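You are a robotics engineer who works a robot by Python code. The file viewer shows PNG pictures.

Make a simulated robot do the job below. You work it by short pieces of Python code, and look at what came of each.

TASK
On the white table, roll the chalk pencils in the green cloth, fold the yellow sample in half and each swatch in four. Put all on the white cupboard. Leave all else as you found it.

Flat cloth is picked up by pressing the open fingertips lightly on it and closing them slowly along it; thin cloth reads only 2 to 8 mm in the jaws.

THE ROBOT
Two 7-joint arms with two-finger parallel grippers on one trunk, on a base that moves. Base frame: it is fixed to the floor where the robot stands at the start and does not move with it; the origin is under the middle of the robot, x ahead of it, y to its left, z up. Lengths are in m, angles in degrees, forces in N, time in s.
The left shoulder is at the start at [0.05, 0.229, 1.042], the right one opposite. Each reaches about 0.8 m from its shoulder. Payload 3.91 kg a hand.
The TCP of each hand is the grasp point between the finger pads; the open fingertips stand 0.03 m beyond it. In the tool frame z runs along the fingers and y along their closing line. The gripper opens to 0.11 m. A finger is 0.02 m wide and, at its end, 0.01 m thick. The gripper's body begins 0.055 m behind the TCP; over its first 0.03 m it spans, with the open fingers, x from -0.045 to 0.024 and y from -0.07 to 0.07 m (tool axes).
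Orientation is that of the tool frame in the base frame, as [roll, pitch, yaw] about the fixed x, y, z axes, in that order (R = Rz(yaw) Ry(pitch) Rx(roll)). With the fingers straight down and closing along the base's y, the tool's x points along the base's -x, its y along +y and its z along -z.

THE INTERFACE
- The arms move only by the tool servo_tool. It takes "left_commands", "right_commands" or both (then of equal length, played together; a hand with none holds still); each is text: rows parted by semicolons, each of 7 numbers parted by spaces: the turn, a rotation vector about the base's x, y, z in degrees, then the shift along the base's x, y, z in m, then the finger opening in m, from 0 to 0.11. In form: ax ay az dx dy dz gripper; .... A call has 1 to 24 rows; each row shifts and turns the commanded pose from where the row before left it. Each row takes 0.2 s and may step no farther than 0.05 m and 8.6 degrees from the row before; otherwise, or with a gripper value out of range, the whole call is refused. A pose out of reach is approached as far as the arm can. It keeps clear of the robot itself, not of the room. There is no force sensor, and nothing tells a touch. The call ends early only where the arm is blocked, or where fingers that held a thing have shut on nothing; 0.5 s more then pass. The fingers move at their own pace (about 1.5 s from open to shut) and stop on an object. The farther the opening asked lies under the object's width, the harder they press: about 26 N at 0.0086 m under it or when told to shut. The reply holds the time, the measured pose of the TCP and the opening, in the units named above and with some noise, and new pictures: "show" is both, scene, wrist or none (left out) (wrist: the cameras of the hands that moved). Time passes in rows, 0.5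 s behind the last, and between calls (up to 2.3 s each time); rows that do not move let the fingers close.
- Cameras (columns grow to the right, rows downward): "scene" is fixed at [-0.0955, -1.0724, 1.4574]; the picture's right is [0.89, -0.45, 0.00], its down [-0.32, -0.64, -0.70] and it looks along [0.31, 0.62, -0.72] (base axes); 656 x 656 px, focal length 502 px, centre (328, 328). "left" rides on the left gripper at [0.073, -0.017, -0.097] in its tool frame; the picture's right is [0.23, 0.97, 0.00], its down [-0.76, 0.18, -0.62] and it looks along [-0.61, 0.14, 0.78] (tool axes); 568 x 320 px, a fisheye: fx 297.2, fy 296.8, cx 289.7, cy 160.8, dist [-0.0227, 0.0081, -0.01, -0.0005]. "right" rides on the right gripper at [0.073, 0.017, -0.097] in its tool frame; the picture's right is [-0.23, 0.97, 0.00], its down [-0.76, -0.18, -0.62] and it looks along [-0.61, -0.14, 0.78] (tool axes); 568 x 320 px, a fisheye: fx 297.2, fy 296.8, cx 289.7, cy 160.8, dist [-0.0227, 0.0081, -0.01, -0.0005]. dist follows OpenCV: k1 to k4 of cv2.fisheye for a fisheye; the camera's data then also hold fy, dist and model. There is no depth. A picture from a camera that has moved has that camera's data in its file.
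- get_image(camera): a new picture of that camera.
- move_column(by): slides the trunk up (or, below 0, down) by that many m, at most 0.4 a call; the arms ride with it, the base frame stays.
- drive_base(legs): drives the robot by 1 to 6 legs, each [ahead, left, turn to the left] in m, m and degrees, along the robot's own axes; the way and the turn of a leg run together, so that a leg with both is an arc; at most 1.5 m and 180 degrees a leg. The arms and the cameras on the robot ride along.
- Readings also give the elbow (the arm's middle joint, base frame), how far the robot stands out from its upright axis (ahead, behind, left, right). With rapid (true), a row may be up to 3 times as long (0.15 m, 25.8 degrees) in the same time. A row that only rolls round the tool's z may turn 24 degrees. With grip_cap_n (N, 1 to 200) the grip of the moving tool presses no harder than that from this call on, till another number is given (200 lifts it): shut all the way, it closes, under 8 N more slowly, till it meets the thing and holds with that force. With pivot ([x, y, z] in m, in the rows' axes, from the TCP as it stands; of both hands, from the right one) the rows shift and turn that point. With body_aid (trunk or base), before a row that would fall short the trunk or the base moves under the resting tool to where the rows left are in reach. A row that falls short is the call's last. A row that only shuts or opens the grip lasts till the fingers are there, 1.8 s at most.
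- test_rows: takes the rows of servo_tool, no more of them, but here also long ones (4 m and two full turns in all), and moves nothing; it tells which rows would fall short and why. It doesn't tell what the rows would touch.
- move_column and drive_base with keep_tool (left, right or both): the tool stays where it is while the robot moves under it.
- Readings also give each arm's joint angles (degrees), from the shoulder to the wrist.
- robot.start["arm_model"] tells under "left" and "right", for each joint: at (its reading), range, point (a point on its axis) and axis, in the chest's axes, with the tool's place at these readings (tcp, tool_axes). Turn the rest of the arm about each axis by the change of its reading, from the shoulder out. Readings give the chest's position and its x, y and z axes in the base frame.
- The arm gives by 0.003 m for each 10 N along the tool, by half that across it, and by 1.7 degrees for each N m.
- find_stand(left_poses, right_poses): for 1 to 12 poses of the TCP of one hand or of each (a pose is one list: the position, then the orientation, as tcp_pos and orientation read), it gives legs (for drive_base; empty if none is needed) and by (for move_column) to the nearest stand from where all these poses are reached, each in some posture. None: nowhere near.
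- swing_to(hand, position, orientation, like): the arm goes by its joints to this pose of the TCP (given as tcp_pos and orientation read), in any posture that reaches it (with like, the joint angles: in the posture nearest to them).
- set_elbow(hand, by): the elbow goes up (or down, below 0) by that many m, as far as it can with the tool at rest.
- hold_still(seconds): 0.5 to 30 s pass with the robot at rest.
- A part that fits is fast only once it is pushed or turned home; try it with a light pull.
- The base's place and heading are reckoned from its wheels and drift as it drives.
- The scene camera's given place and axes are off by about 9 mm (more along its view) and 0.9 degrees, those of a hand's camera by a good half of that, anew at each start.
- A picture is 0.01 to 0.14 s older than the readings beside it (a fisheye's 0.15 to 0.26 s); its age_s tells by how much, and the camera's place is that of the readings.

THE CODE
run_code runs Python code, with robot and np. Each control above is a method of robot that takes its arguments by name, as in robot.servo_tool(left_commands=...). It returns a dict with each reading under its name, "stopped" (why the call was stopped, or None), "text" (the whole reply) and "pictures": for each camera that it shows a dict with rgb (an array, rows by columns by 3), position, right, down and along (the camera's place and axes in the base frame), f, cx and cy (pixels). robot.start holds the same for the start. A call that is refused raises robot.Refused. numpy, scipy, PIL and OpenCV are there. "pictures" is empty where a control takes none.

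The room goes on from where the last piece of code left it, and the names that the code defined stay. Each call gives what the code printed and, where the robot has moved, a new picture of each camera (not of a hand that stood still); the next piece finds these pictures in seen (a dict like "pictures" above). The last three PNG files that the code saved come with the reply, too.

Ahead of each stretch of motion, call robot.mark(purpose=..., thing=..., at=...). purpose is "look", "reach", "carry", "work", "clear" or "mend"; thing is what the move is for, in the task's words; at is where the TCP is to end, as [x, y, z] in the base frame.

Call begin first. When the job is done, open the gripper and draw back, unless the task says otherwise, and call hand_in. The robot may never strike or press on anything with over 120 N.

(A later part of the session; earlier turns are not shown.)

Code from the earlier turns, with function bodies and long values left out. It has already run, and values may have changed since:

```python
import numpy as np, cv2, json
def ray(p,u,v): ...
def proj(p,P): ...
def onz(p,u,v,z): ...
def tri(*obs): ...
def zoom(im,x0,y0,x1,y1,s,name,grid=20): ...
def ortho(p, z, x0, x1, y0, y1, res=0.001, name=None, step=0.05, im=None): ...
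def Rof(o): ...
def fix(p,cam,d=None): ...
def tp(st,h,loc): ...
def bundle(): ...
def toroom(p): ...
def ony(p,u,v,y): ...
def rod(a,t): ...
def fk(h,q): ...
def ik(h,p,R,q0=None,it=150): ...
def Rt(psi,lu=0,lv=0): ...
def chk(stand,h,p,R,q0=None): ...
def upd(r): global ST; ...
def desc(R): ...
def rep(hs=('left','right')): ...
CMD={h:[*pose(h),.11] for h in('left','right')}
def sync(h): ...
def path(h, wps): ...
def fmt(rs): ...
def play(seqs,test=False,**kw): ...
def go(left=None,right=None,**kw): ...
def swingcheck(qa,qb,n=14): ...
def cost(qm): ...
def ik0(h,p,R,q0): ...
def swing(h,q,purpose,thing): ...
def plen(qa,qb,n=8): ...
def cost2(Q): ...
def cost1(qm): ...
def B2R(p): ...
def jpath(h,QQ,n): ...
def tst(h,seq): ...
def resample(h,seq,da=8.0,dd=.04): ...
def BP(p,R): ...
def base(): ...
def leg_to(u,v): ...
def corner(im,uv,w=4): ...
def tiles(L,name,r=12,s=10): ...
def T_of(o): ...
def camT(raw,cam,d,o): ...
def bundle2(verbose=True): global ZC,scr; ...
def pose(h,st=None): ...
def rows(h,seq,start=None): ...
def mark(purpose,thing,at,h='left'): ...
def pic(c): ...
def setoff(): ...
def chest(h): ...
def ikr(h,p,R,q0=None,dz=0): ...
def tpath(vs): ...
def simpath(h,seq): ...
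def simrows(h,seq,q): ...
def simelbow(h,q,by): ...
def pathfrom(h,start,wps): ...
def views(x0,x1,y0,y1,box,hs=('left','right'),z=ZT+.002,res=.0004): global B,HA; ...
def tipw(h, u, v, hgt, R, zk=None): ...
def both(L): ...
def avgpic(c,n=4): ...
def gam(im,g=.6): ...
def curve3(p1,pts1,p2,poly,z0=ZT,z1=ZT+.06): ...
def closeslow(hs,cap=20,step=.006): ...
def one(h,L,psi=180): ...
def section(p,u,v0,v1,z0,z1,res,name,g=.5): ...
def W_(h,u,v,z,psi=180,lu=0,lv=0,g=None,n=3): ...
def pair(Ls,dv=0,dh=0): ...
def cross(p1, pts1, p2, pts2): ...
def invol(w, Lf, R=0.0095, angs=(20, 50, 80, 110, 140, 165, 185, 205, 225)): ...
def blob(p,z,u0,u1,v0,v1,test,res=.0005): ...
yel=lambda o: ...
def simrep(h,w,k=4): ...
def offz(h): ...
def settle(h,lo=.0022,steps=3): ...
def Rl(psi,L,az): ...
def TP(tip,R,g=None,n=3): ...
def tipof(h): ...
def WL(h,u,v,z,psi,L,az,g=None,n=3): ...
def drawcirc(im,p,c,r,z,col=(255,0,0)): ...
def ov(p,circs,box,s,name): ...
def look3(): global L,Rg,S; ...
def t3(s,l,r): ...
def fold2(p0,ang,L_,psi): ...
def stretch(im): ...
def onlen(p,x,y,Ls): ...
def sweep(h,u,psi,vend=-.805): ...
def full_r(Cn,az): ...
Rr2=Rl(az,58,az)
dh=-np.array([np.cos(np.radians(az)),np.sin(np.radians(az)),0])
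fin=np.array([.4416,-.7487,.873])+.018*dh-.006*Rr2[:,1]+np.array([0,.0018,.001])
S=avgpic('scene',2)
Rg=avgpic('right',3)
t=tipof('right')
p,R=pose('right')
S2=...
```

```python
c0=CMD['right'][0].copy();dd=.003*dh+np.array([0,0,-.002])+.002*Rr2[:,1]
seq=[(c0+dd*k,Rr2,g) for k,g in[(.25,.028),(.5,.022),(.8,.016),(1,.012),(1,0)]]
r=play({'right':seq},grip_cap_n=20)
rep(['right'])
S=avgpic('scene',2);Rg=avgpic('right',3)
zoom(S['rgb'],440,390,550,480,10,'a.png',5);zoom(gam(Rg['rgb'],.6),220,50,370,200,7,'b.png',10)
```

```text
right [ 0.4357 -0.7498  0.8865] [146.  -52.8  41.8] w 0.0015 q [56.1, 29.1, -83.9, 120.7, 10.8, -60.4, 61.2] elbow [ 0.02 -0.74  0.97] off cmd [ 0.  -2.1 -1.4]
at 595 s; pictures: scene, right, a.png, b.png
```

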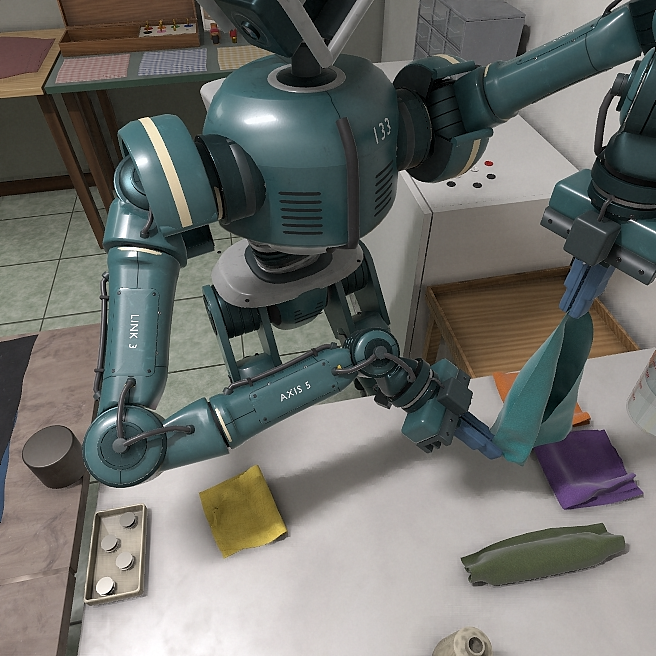

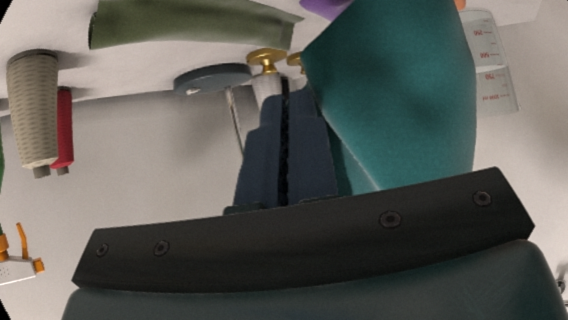

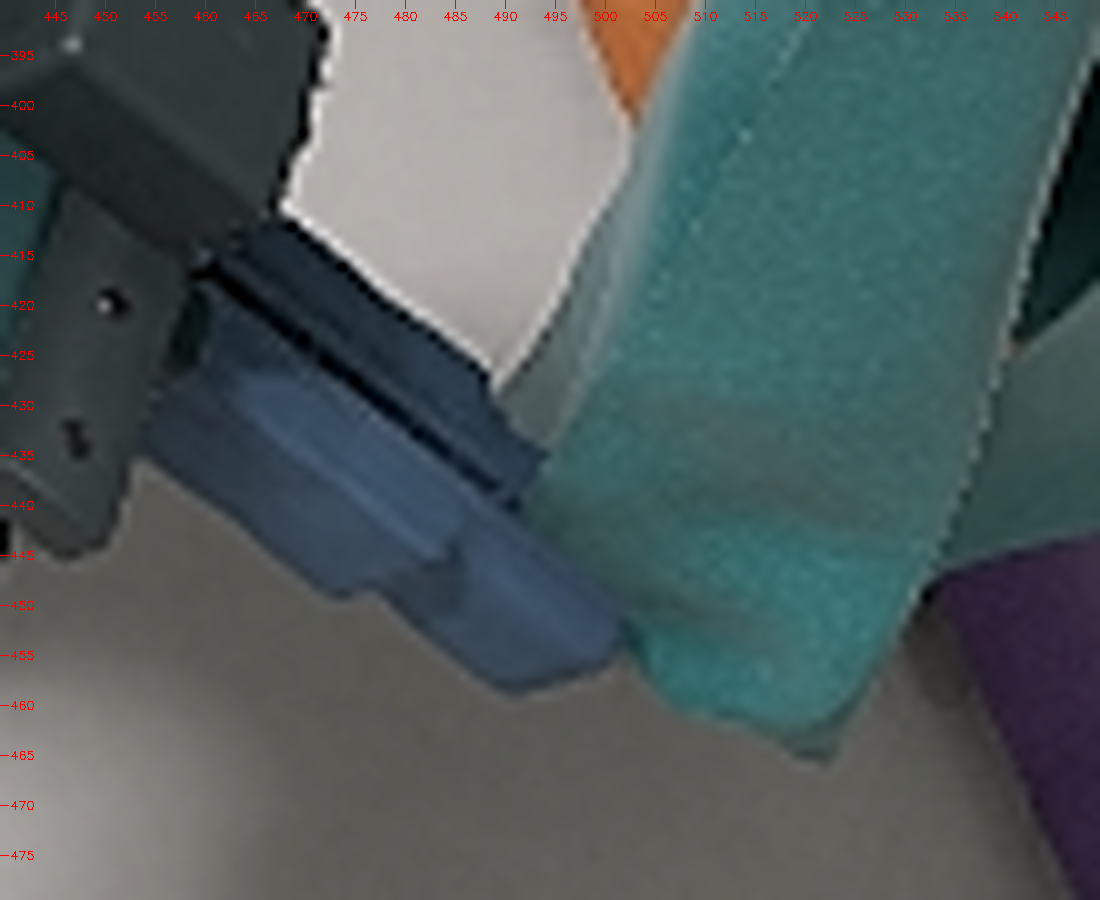

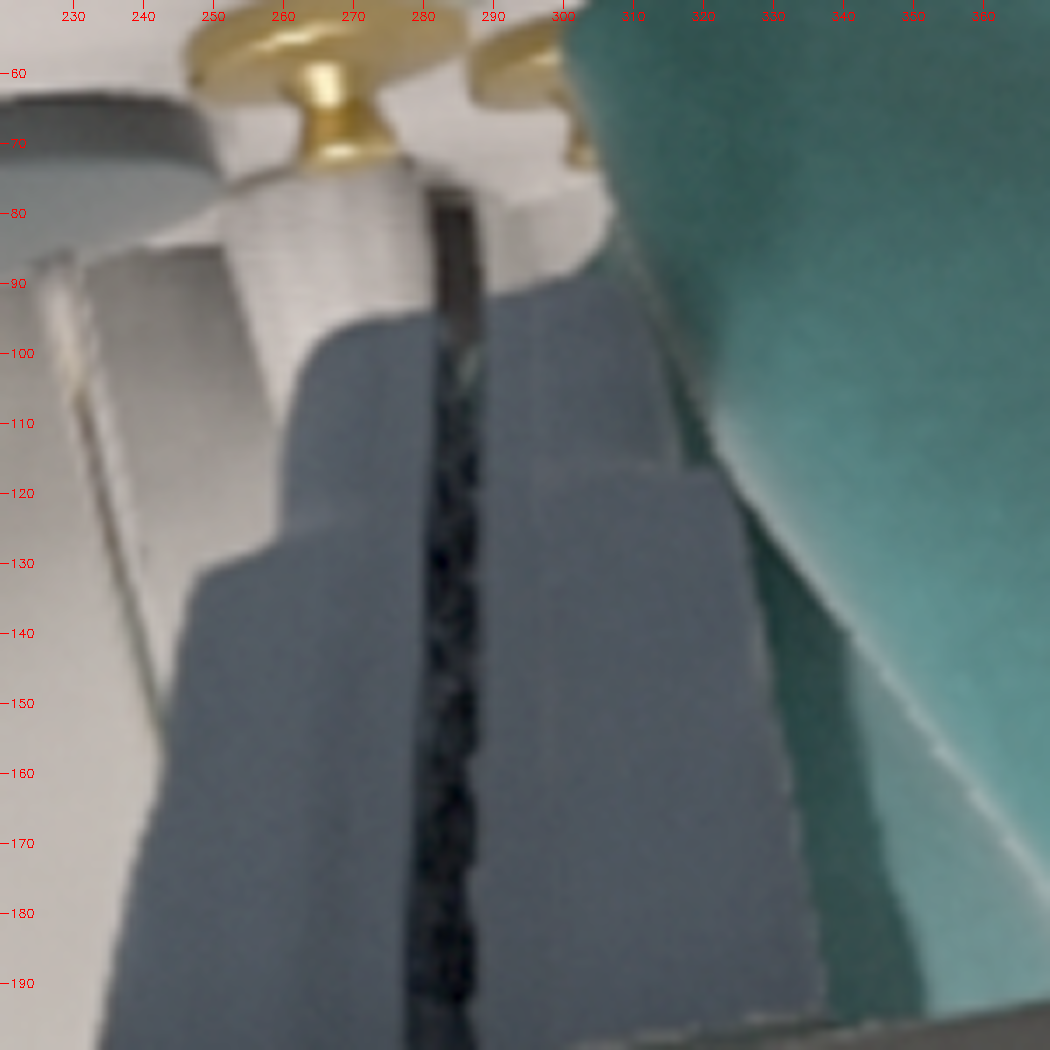

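```python
tl0=CMD['left'][0]+.03*CMD['left'][1][:,2];tr0=CMD['right'][0]+.03*CMD['right'][1][:,2]
d0=tr0-tl0;print(np.linalg.norm(d0));d0n=d0/np.linalg.norm(d0)
tl1=np.array([.509,-.665,1.028]);d1=np.array([-1,0,.008])
wl=[];wr=[]
om=np.arccos(d0n@d1)
for k,dist,n in[(.2,.226,3),(.48,.222,3),(.78,.222,3),(1,.226,4)]:
    tl=tl0+(tl1-tl0)*k;dn=(np.sin((1-k)*om)*d0n+np.sin(k*om)*d1)/np.sin(om)
    wl.append(TP(tl,Rt(385-25*k,14*k,0),None,n))
    a_=146+34*min(1,k*1.1);wr.append(TP(tl+dist*dn,Rl(a_,58*(1-k),a_),None,n));print(tl,tl+dist*dn)
simrep('right',wr,3);simrep('left',wl,3)
r=go(left=wl,right=wr,test=True)
if 'every row' in r['text']:
    mark('work','teal swatch',(.283,-.665,1.06),'right')
    r=go(left=wl,right=wr)
    rep()
    S=pic('scene');zoom(S['rgb'],300,220,600,520,4,'a.png',20)
```

```text
0.23278291768408974
[ 0.497  -0.721   1.0858] [ 0.3999 -0.745   0.8831]
[ 0.5012 -0.7014  1.0655] [ 0.3357 -0.7189  0.9186]
[ 0.5057 -0.6804  1.0439] [ 0.2939 -0.6884  0.9779]
[ 0.509 -0.665  1.028] [ 0.283  -0.665   1.0298]
right [ 59.  31. -84. 122.  19. -61.  58.] 0.0 [ 0.   -0.73  0.99]
right [ 71.  42. -85. 131.  46. -62.  44.] 0.0 [-0.05 -0.74  1.05]
right [ 85.  46. -82. 133.  79. -74.  28.] 0.0 [-0.06 -0.74  1.11]
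right [ 97.  39. -78. 129. 101. -90.  22.] 0.0 [-0.03 -0.75  1.16]
right [ 103.   32.  -77.  124.  111. -100.   22.] 0.0 [ 0.   -0.76  1.19]
right [ 103.   32.  -77.  124.  111. -100.   22.] 0.0 [ 0.   -0.76  1.19]
left [ 131.   27. -109.   93.  -54.   90.  155.] 0.0 [ 0.69 -0.5   1.3 ]
left [ 129.   33. -109.   99.  -54.   87.  151.] 0.0 [ 0.71 -0.49  1.29]
left [ 127.   39. -108.  106.  -55.   83.  145.] 0.0 [ 0.73 -0.47  1.27]
left [ 125.   45. -108.  112.  -56.   80.  139.] 0.0 [ 0.75 -0.45  1.25]
left [ 123.   48. -107.  114.  -57.   79.  134.] 0.0 [ 0.76 -0.44  1.24]
left [ 123.   48. -107.  114.  -57.   79.  134.] 0.0 [ 0.76 -0.44  1.24]
every row is in reach
left [ 0.5181 -0.6641  1.0588] [ 0.2 14.3 -0. ] w 0.0015 q [124.1, 48.1, -107.9, 114.3, -56.1, 78.6, 134.0] elbow [ 0.78 -0.45  1.24] off cmd [1.9 0.9 1.7]
right [ 0.2827 -0.6665  1.0592] [-179.9   -0.     0.1] w 0.0015 q [102.8, 32.3, -76.7, 123.7, 110.4, -100.4, 21.8] elbow [ 0.01 -0.77  1.19] off cmd [-0.3 -1.5 -0.6]
at 598 s; pictures: scene, right, left, a.png
```

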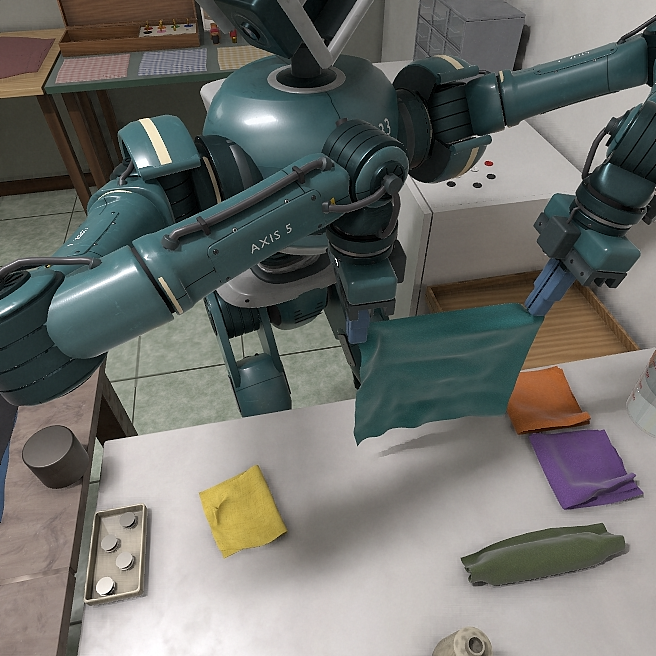

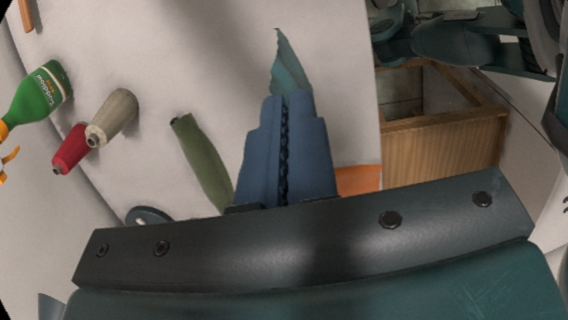

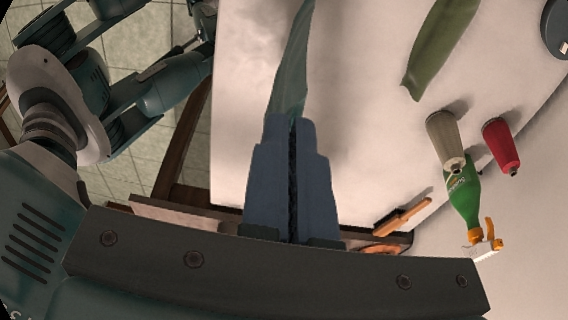

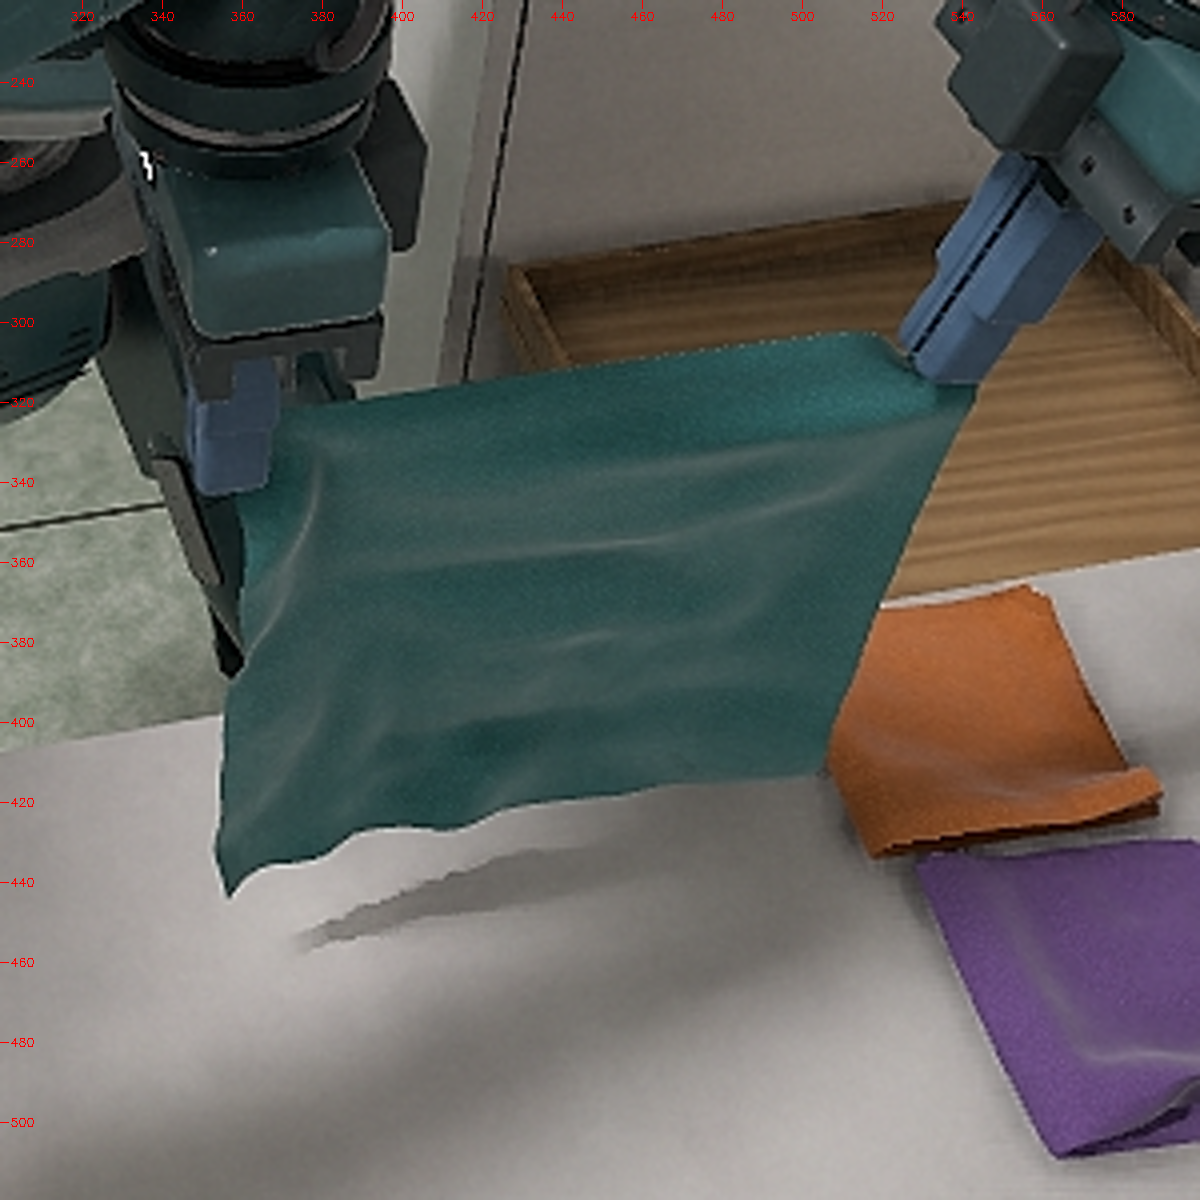

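```python
SW=[(-.572,.262,-10,4),(-.556,.205,-12,3),(-.62,.135,-14,4),(-.72,.085,-14,4),(-.803,.062,-13,4)]
wl=[W_('left',.507,v,z-.001,360,14,max(lv,-12),None,n) for v,z,lv,n in SW]
wr=[W_('right',.284,v+.001,z+.004,180,0,lv,None,n) for v,z,lv,n in SW]
simrep('left',wl,4);simrep('right',wr,4)
r=go(left=wl,right=wr,test=True)
if 'every row' in r['text']:
    mark('work','teal swatch',(.507,-.81,.853))
    r=go(left=wl,right=wr)
    rep()
    views(0.2,0.62,-0.86,-0.52,(300,340,600,540))
```

```text
left [ 124.   48. -108.  115.  -55.   80.  135.] 0.0 [ 0.76 -0.44  1.24]
left [ 126.   56. -109.  128.  -50.   83.  140.] 0.0 [ 0.78 -0.4   1.23]
left [ 116.   53. -116.  128.  -62.   74.  138.] 0.0 [ 0.78 -0.43  1.2 ]
left [ 105.   40. -117.  107.  -64.   69.  129.] 0.0 [ 0.75 -0.5   1.18]
left [  95.   24. -115.   77.  -60.   73.  116.] 0.0 [ 0.69 -0.57  1.14]
left [  93.   19. -114.   66.  -59.   76.  111.] 0.0 [ 0.67 -0.59  1.13]
right [ 102.   32.  -76.  124.  113. -100.   24.] 0.0 [ 0.01 -0.76  1.19]
right [101.  27. -75. 133. 119. -91.  37.] 0.0 [ 0.03 -0.76  1.18]
right [ 91.  30. -86. 134. 105. -86.  32.] 0.0 [ 0.02 -0.77  1.13]
right [ 84.  36. -92. 120.  97. -85.  10.] 0.0 [-0.01 -0.76  1.1 ]
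right [ 81.  35. -93.  98.  95. -86. -10.] 0.0 [-0.01 -0.76  1.08]
right [ 81.  33. -93.  91.  95. -86. -15.] 0.0 [ 0.   -0.76  1.08]
every row is in reach
left [ 0.5162 -0.8092  0.8543] [  0.3  14.3 -12.4] w 0.0015 q [92.8, 19.3, -113.8, 65.8, -59.1, 75.9, 111.3] elbow [ 0.68 -0.6   1.13] off cmd [2.  0.  2.6]
right [ 0.2838 -0.8111  0.8526] [179.9   0.4 -13. ] w 0.0015 q [81.0, 32.9, -93.2, 90.6, 94.8, -85.8, -15.4] elbow [ 0.01 -0.78  1.08] off cmd [-0.2 -2.3 -1.1]
at 603 s; pictures: scene, right, left, a.png, b.png, c.png
```

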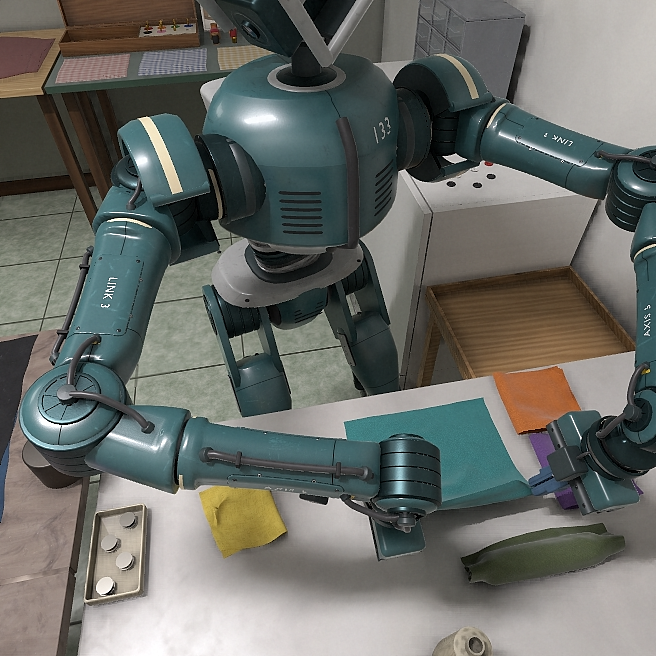

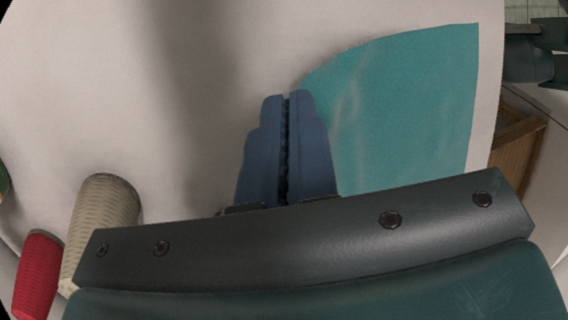

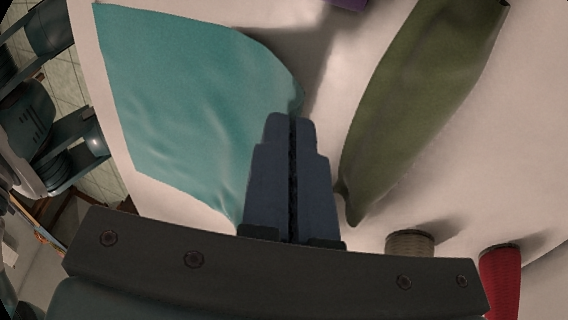

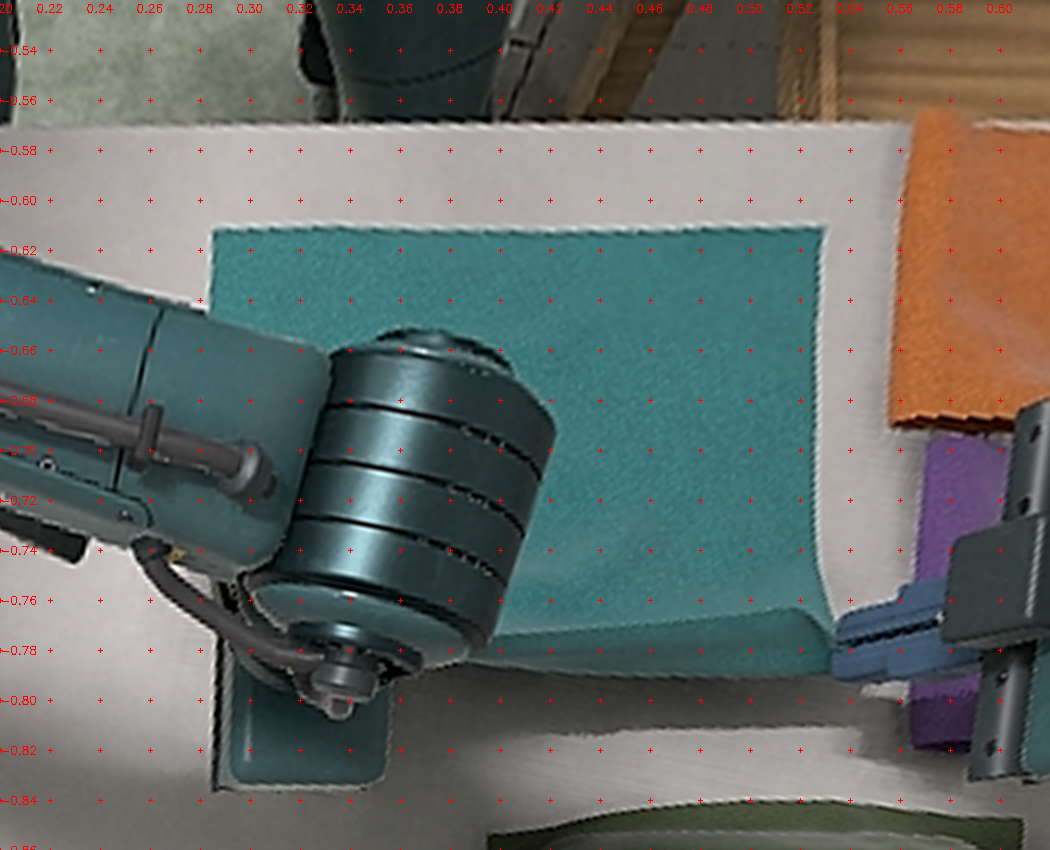

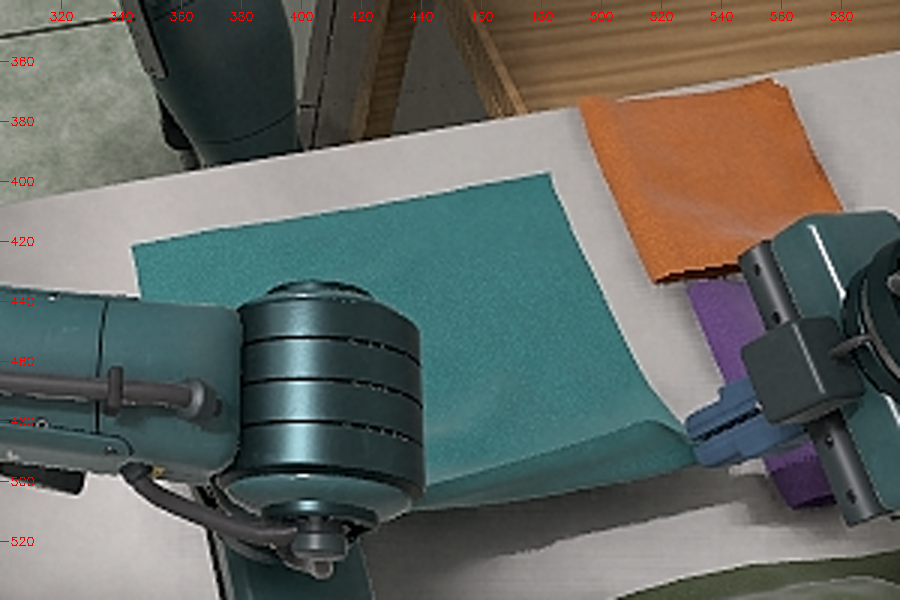

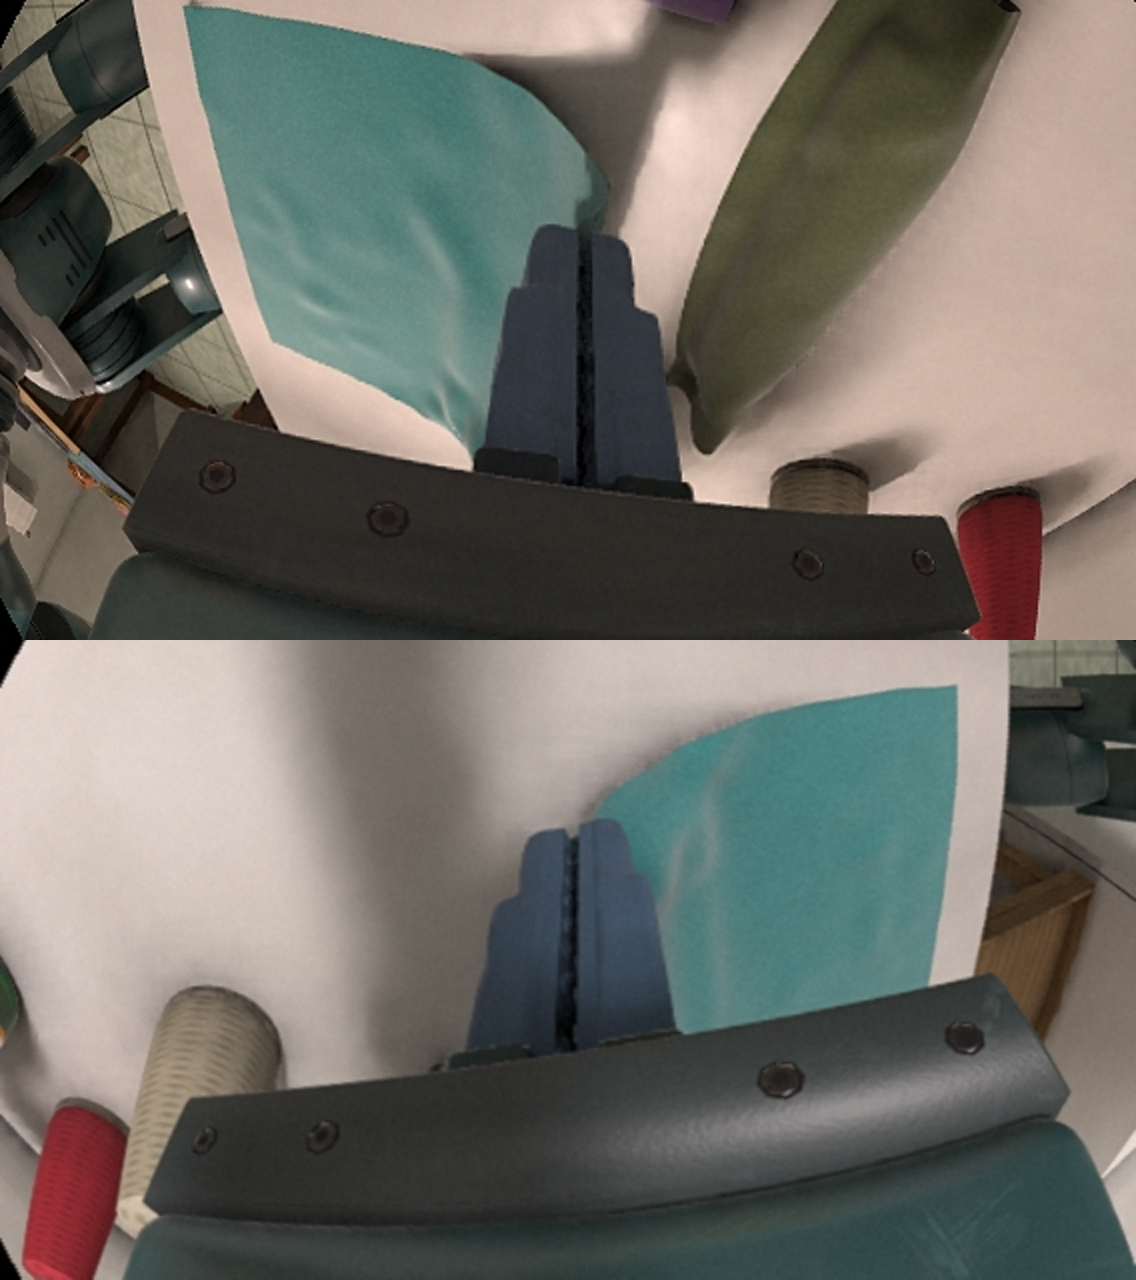

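```python
wl=[W_('left',.508,-.765,.078,353,14,-5,None,4),W_('left',.510,-.715,.078,345,14,5,None,4),W_('left',.511,-.680,.054,337,14,13,None,3),W_('left',.5115,-.657,.034,332,14,18,None,3)]
wr=[W_('right',.285,-.766,.084,180,0,-5,None,4),W_('right',.287,-.718,.084,180,0,7,None,4),W_('right',.288,-.684,.060,180,0,17,None,3),W_('right',.288,-.661,.040,180,0,23,None,3)]
simrep('left',wl,4);simrep('right',wr,4)
r=go(left=wl,right=wr,test=True)
if 'every row' in r['text']:
    mark('work','teal swatch',(.518,-.648,.825))
    r=go(left=wl,right=wr)
    rep()
    views(0.24,0.58,-0.78,-0.56,(320,360,560,520))
```

```text
left [  94.   21. -114.   70.  -61.   73.  111.] 0.0 [ 0.68 -0.58  1.13]
left [  99.   33. -116.   94.  -69.   62.  115.] 0.0 [ 0.73 -0.54  1.16]
left [ 103.   44. -121.  115.  -87.   51.  121.] 0.0 [ 0.76 -0.48  1.17]
left [  99.   52. -128.  128. -115.   43.  130.] 0.0 [ 0.78 -0.45  1.15]
left [  98.   53. -128.  129. -120.   42.  132.] 0.0 [ 0.79 -0.45  1.14]
right [ 82.  34. -93.  94.  93. -85. -13.] 0.0 [-0.   -0.76  1.08]
right [ 84.  36. -95. 111.  85. -84.   3.] 0.0 [-0.01 -0.76  1.1 ]
right [  85.   32. -100.  127.   69.  -87.   24.] 0.0 [ 0.01 -0.77  1.1 ]
right [  80.   23. -109.  133.   51.  -94.   42.] 0.0 [ 0.06 -0.77  1.07]
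right [  79.   21. -111.  133.   49.  -96.   44.] 0.0 [ 0.06 -0.77  1.06]
every row is in reach
left [ 0.5213 -0.6464  0.8253] [-27.8  14.3  18.1] w 0.0015 q [95.4, 54.7, -124.1, 129.2, -119.1, 44.8, 129.1] elbow [ 0.8  -0.45  1.13] off cmd [2.7 1.4 1.4]
right [ 0.2885 -0.65    0.8256] [179.9   0.1  23.3] w 0.0015 q [78.7, 21.0, -110.5, 133.2, 48.5, -96.4, 44.4] elbow [ 0.07 -0.78  1.06] off cmd [ 0.5 -0.8 -0.5]
at 606 s; pictures: scene, right, left, a.png, b.png, c.png
```

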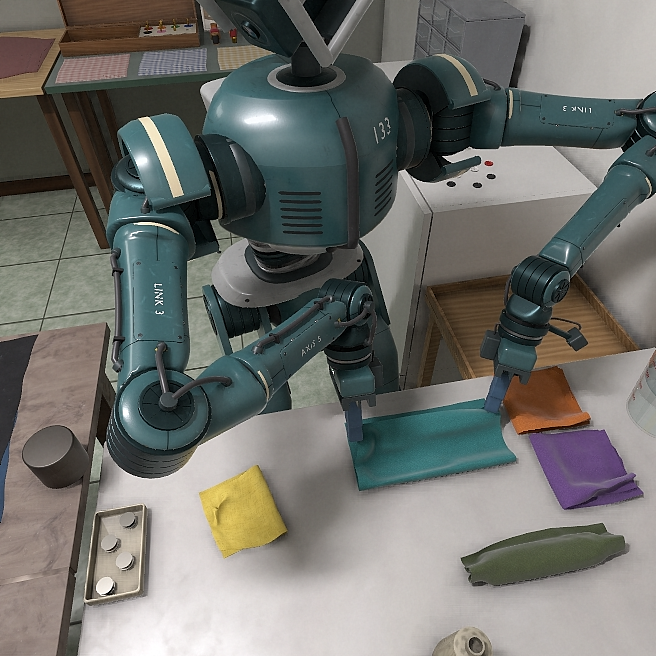

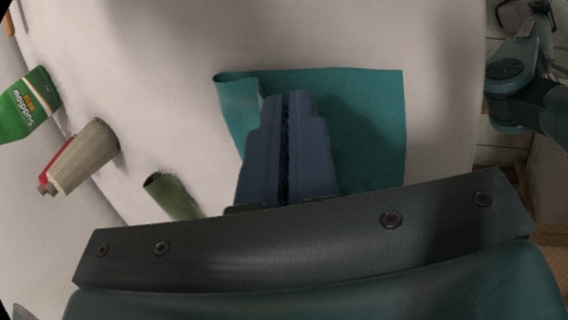

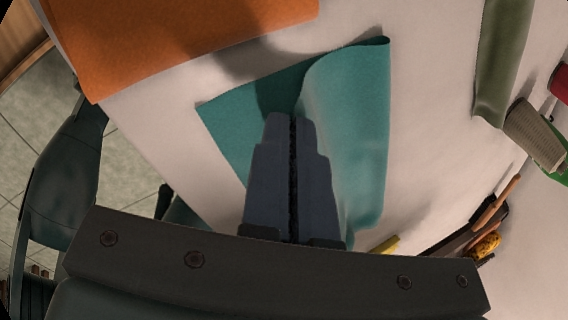

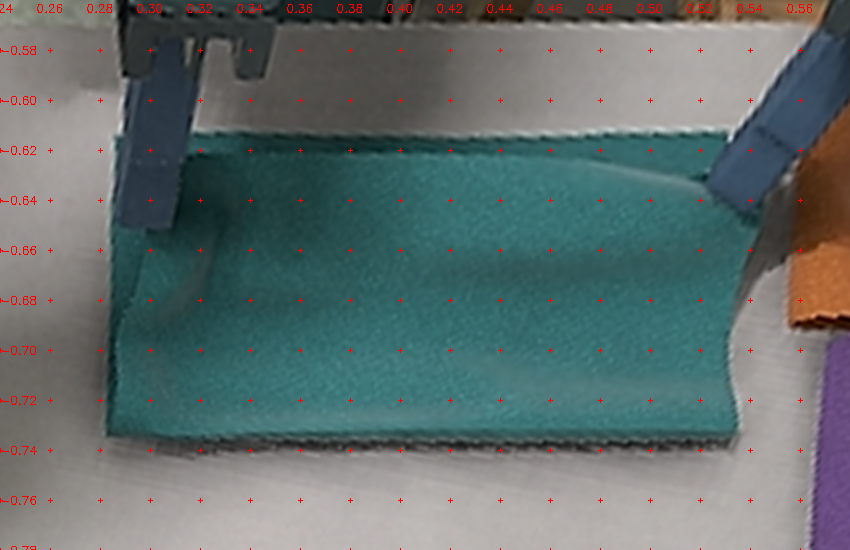

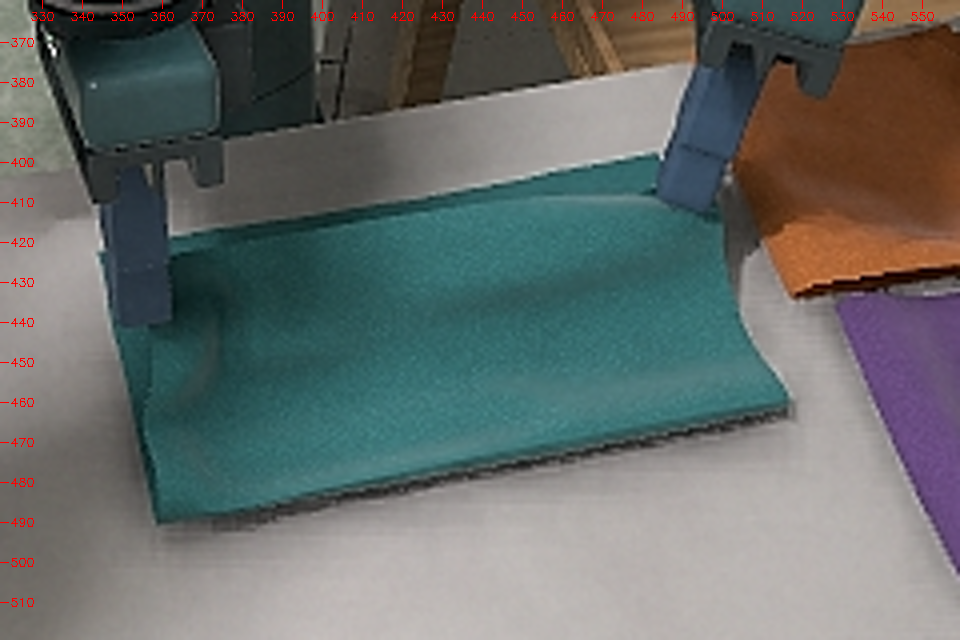

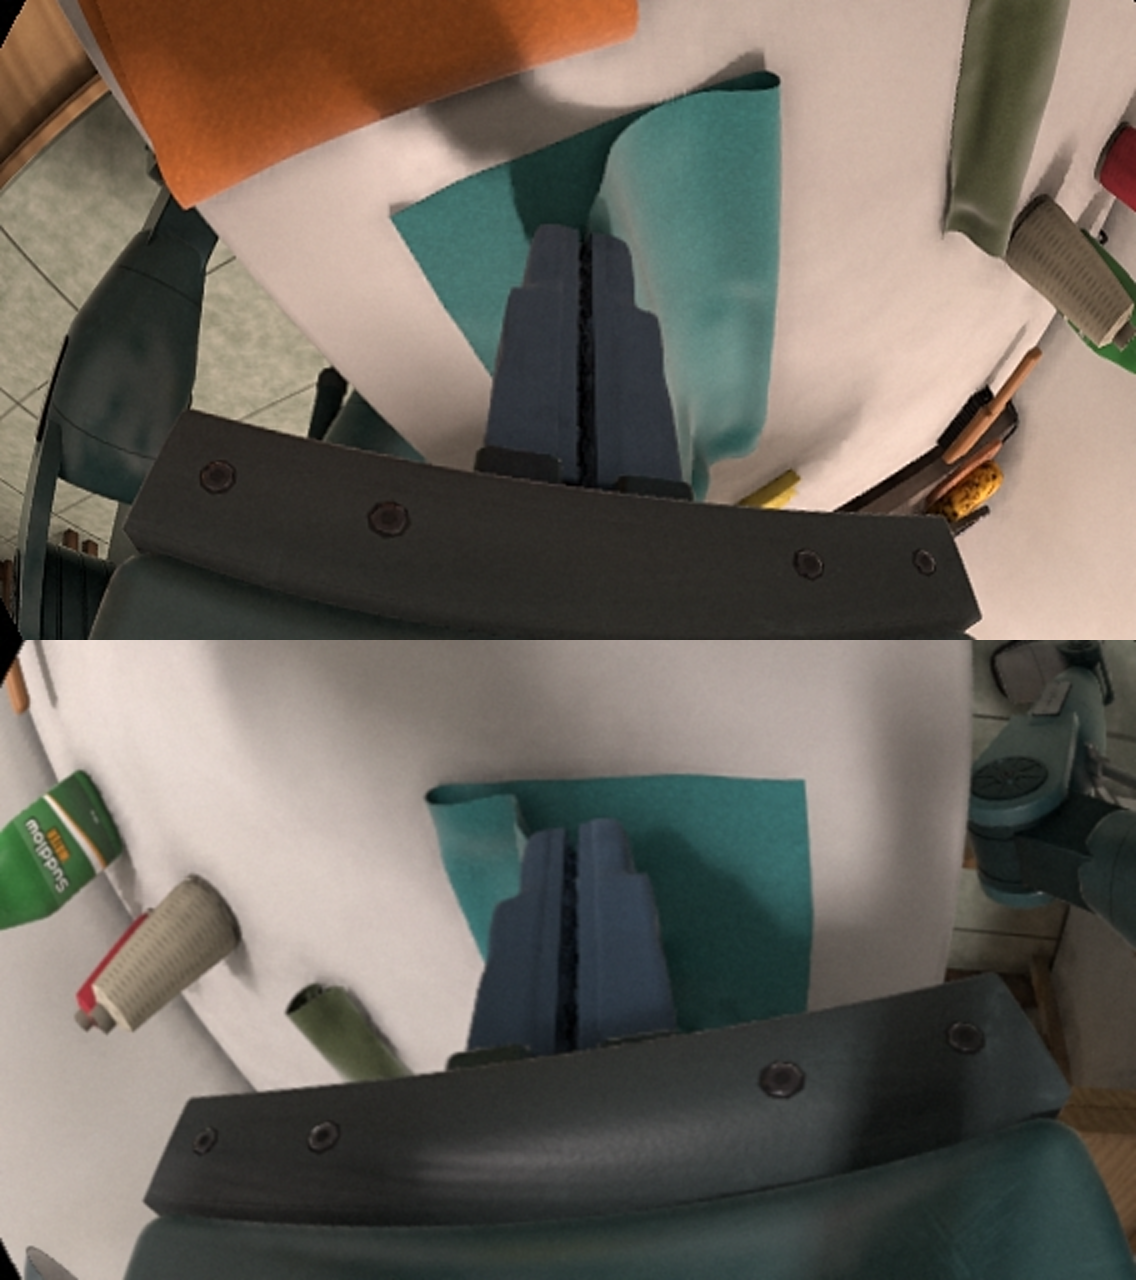

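```python
wl=[W_('left',.511,-.640,.023,331,14,20,None,2),W_('left',.5105,-.628,.014,330,14,21,None,2)]
wr=[W_('right',.287,-.643,.027,180,0,26,None,2),W_('right',.286,-.630,.017,180,0,27,None,2)]
mark('work','teal swatch',(.518,-.617,.805))
r=go(left=wl,right=wr)
rep()
views(0.24,0.58,-0.78,-0.56,(320,360,560,520))
```

```text
left [ 0.52   -0.6169  0.8055] [-29.5  14.7  21.1] w 0.0015 q [87.0, 60.0, -122.2, 134.1, -133.2, 45.9, 132.5] elbow [ 0.81 -0.42  1.1 ] off cmd [2.4 0.5 2.1]
right [ 0.2858 -0.6177  0.8011] [179.8   0.2  27.2] w 0.0015 q [73.6, 14.5, -116.0, 133.7, 41.2, -102.7, 52.7] elbow [ 0.1  -0.77  1.03] off cmd [-0.2 -1.3 -1.1]
at 608 s; pictures: scene, right, left, a.png, b.png, c.png
```

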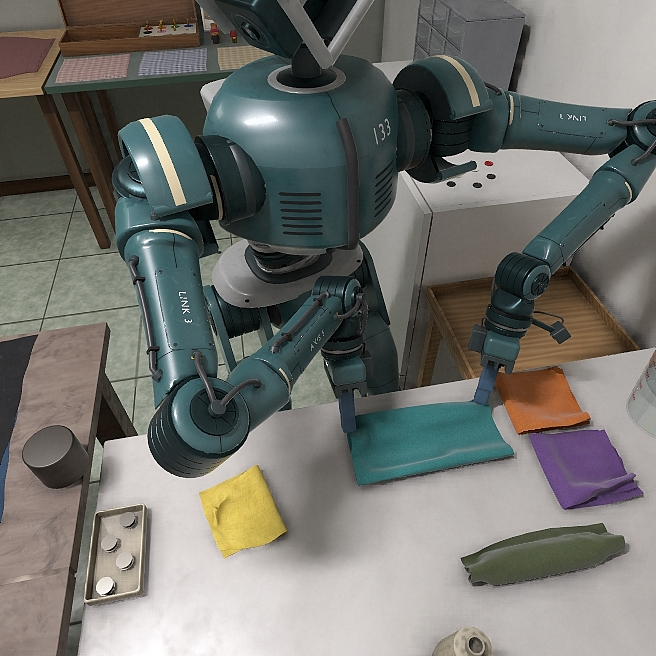

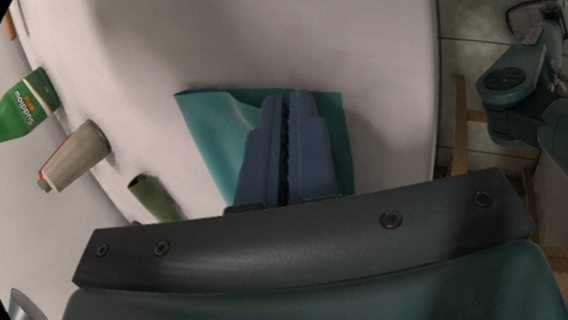

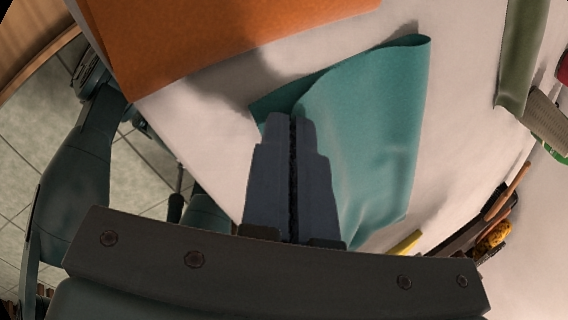

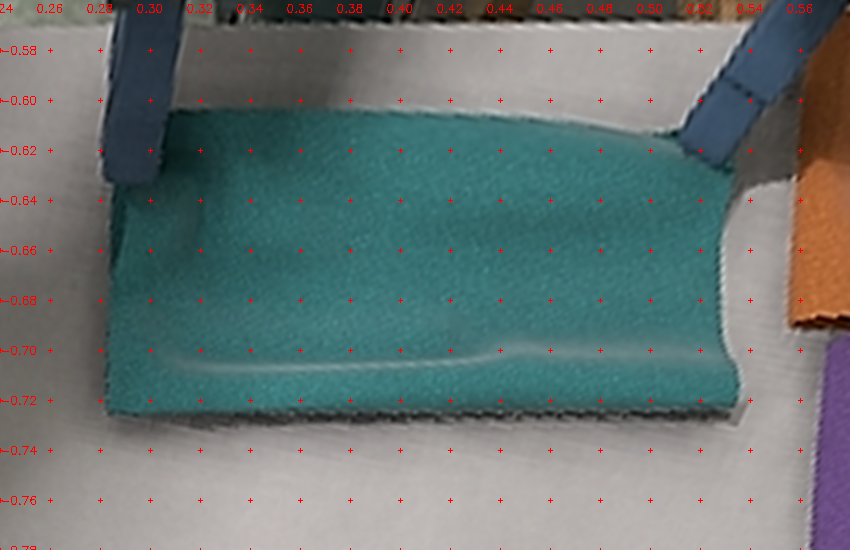

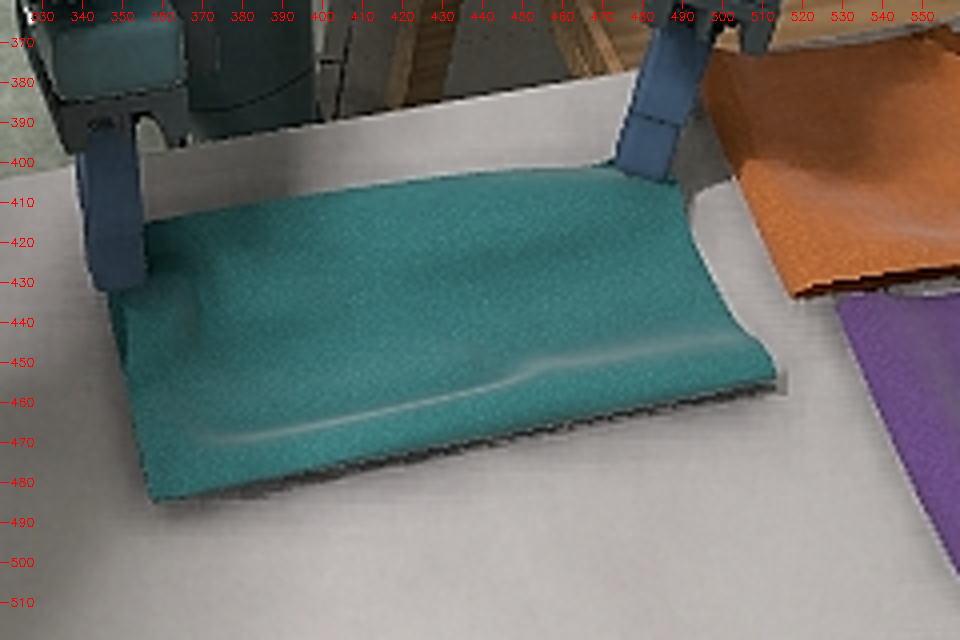

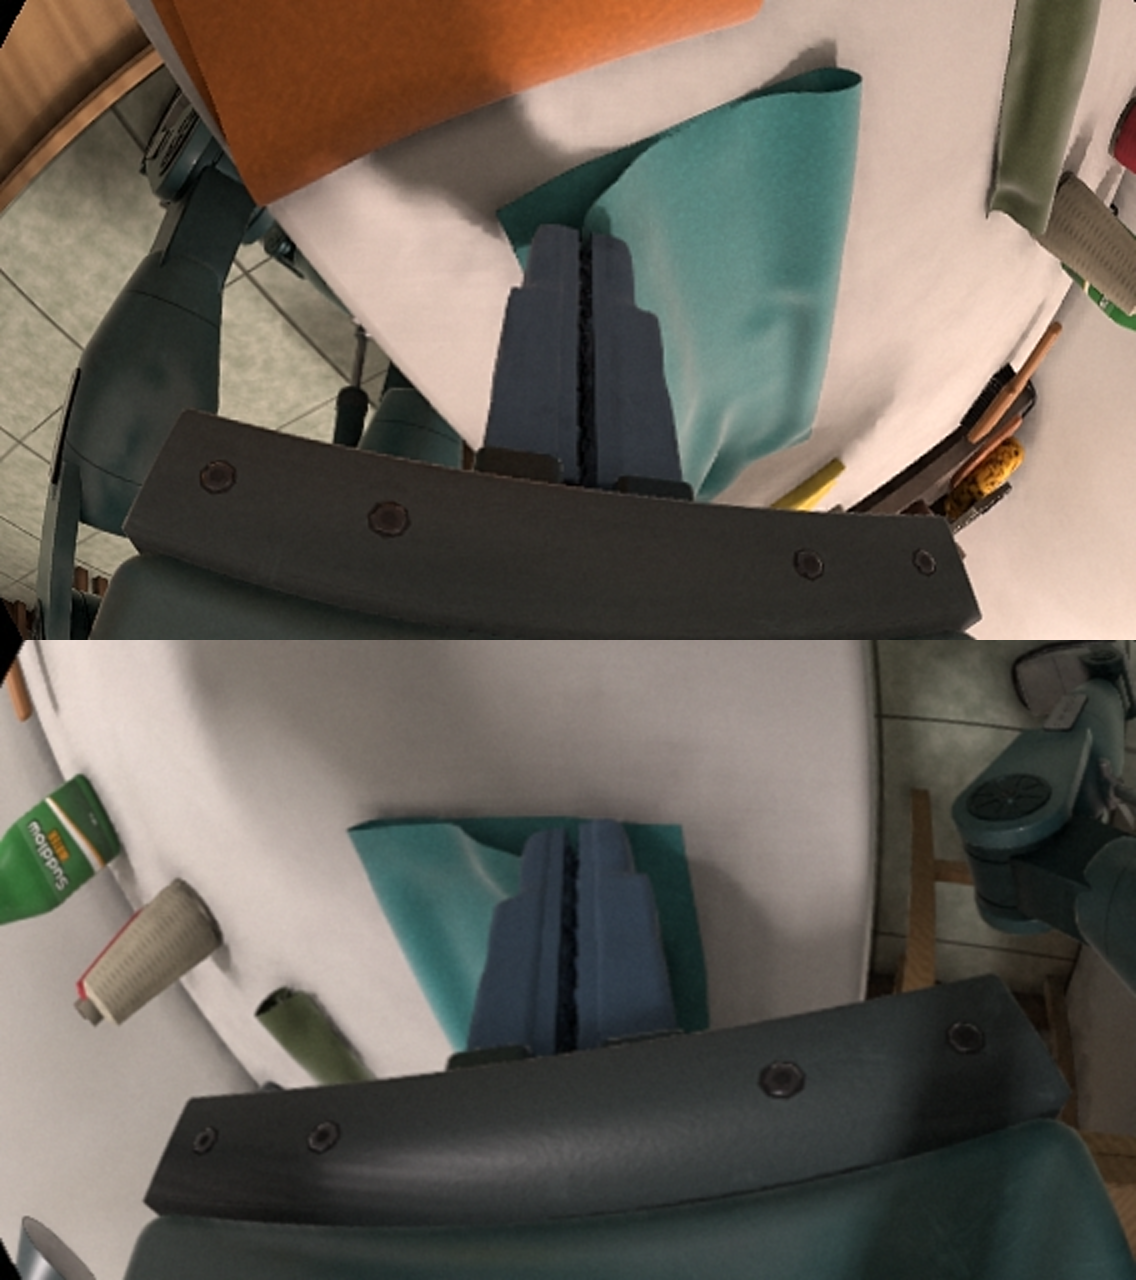

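```python
mark('clear','teal swatch',(.51,-.615,.86))
play({h:[(CMD[h][0],CMD[h][1],.016)] for h in('left','right')})
wl=[W_('left',.516,-.618,.034,328,13,19,.02,2),W_('left',.505,-.62,.065,318,10,12,.028,2)]
wr=[W_('right',.285,-.618,.037,180,0,26,.02,2),W_('right',.270,-.626,.07,180,0,18,.024,2)]
r=go(left=wl,right=wr,test=True)
if 'every row' in r['text']:
    r=go(left=wl,right=wr)
    rep()
    views(0.24,0.58,-0.78,-0.56,(320,360,560,520))
```

```text
every row is in reach
left [ 0.5114 -0.6138  0.8574] [-41.7  10.3  12.1] w 0.0277 q [99.4, 54.9, -120.7, 136.0, -110.9, 56.2, 116.4] elbow [ 0.8  -0.45  1.15] off cmd [ 1.2 -0.   1.3]
right [ 0.27   -0.618   0.8559] [179.8   0.3  18.4] w 0.0236 q [82.3, 21.8, -107.4, 140.8, 57.7, -97.1, 48.9] elbow [ 0.07 -0.78  1.08] off cmd [-0.  -1.2 -1.1]
at 610 s; pictures: scene, right, left, a.png, b.png, c.png
```

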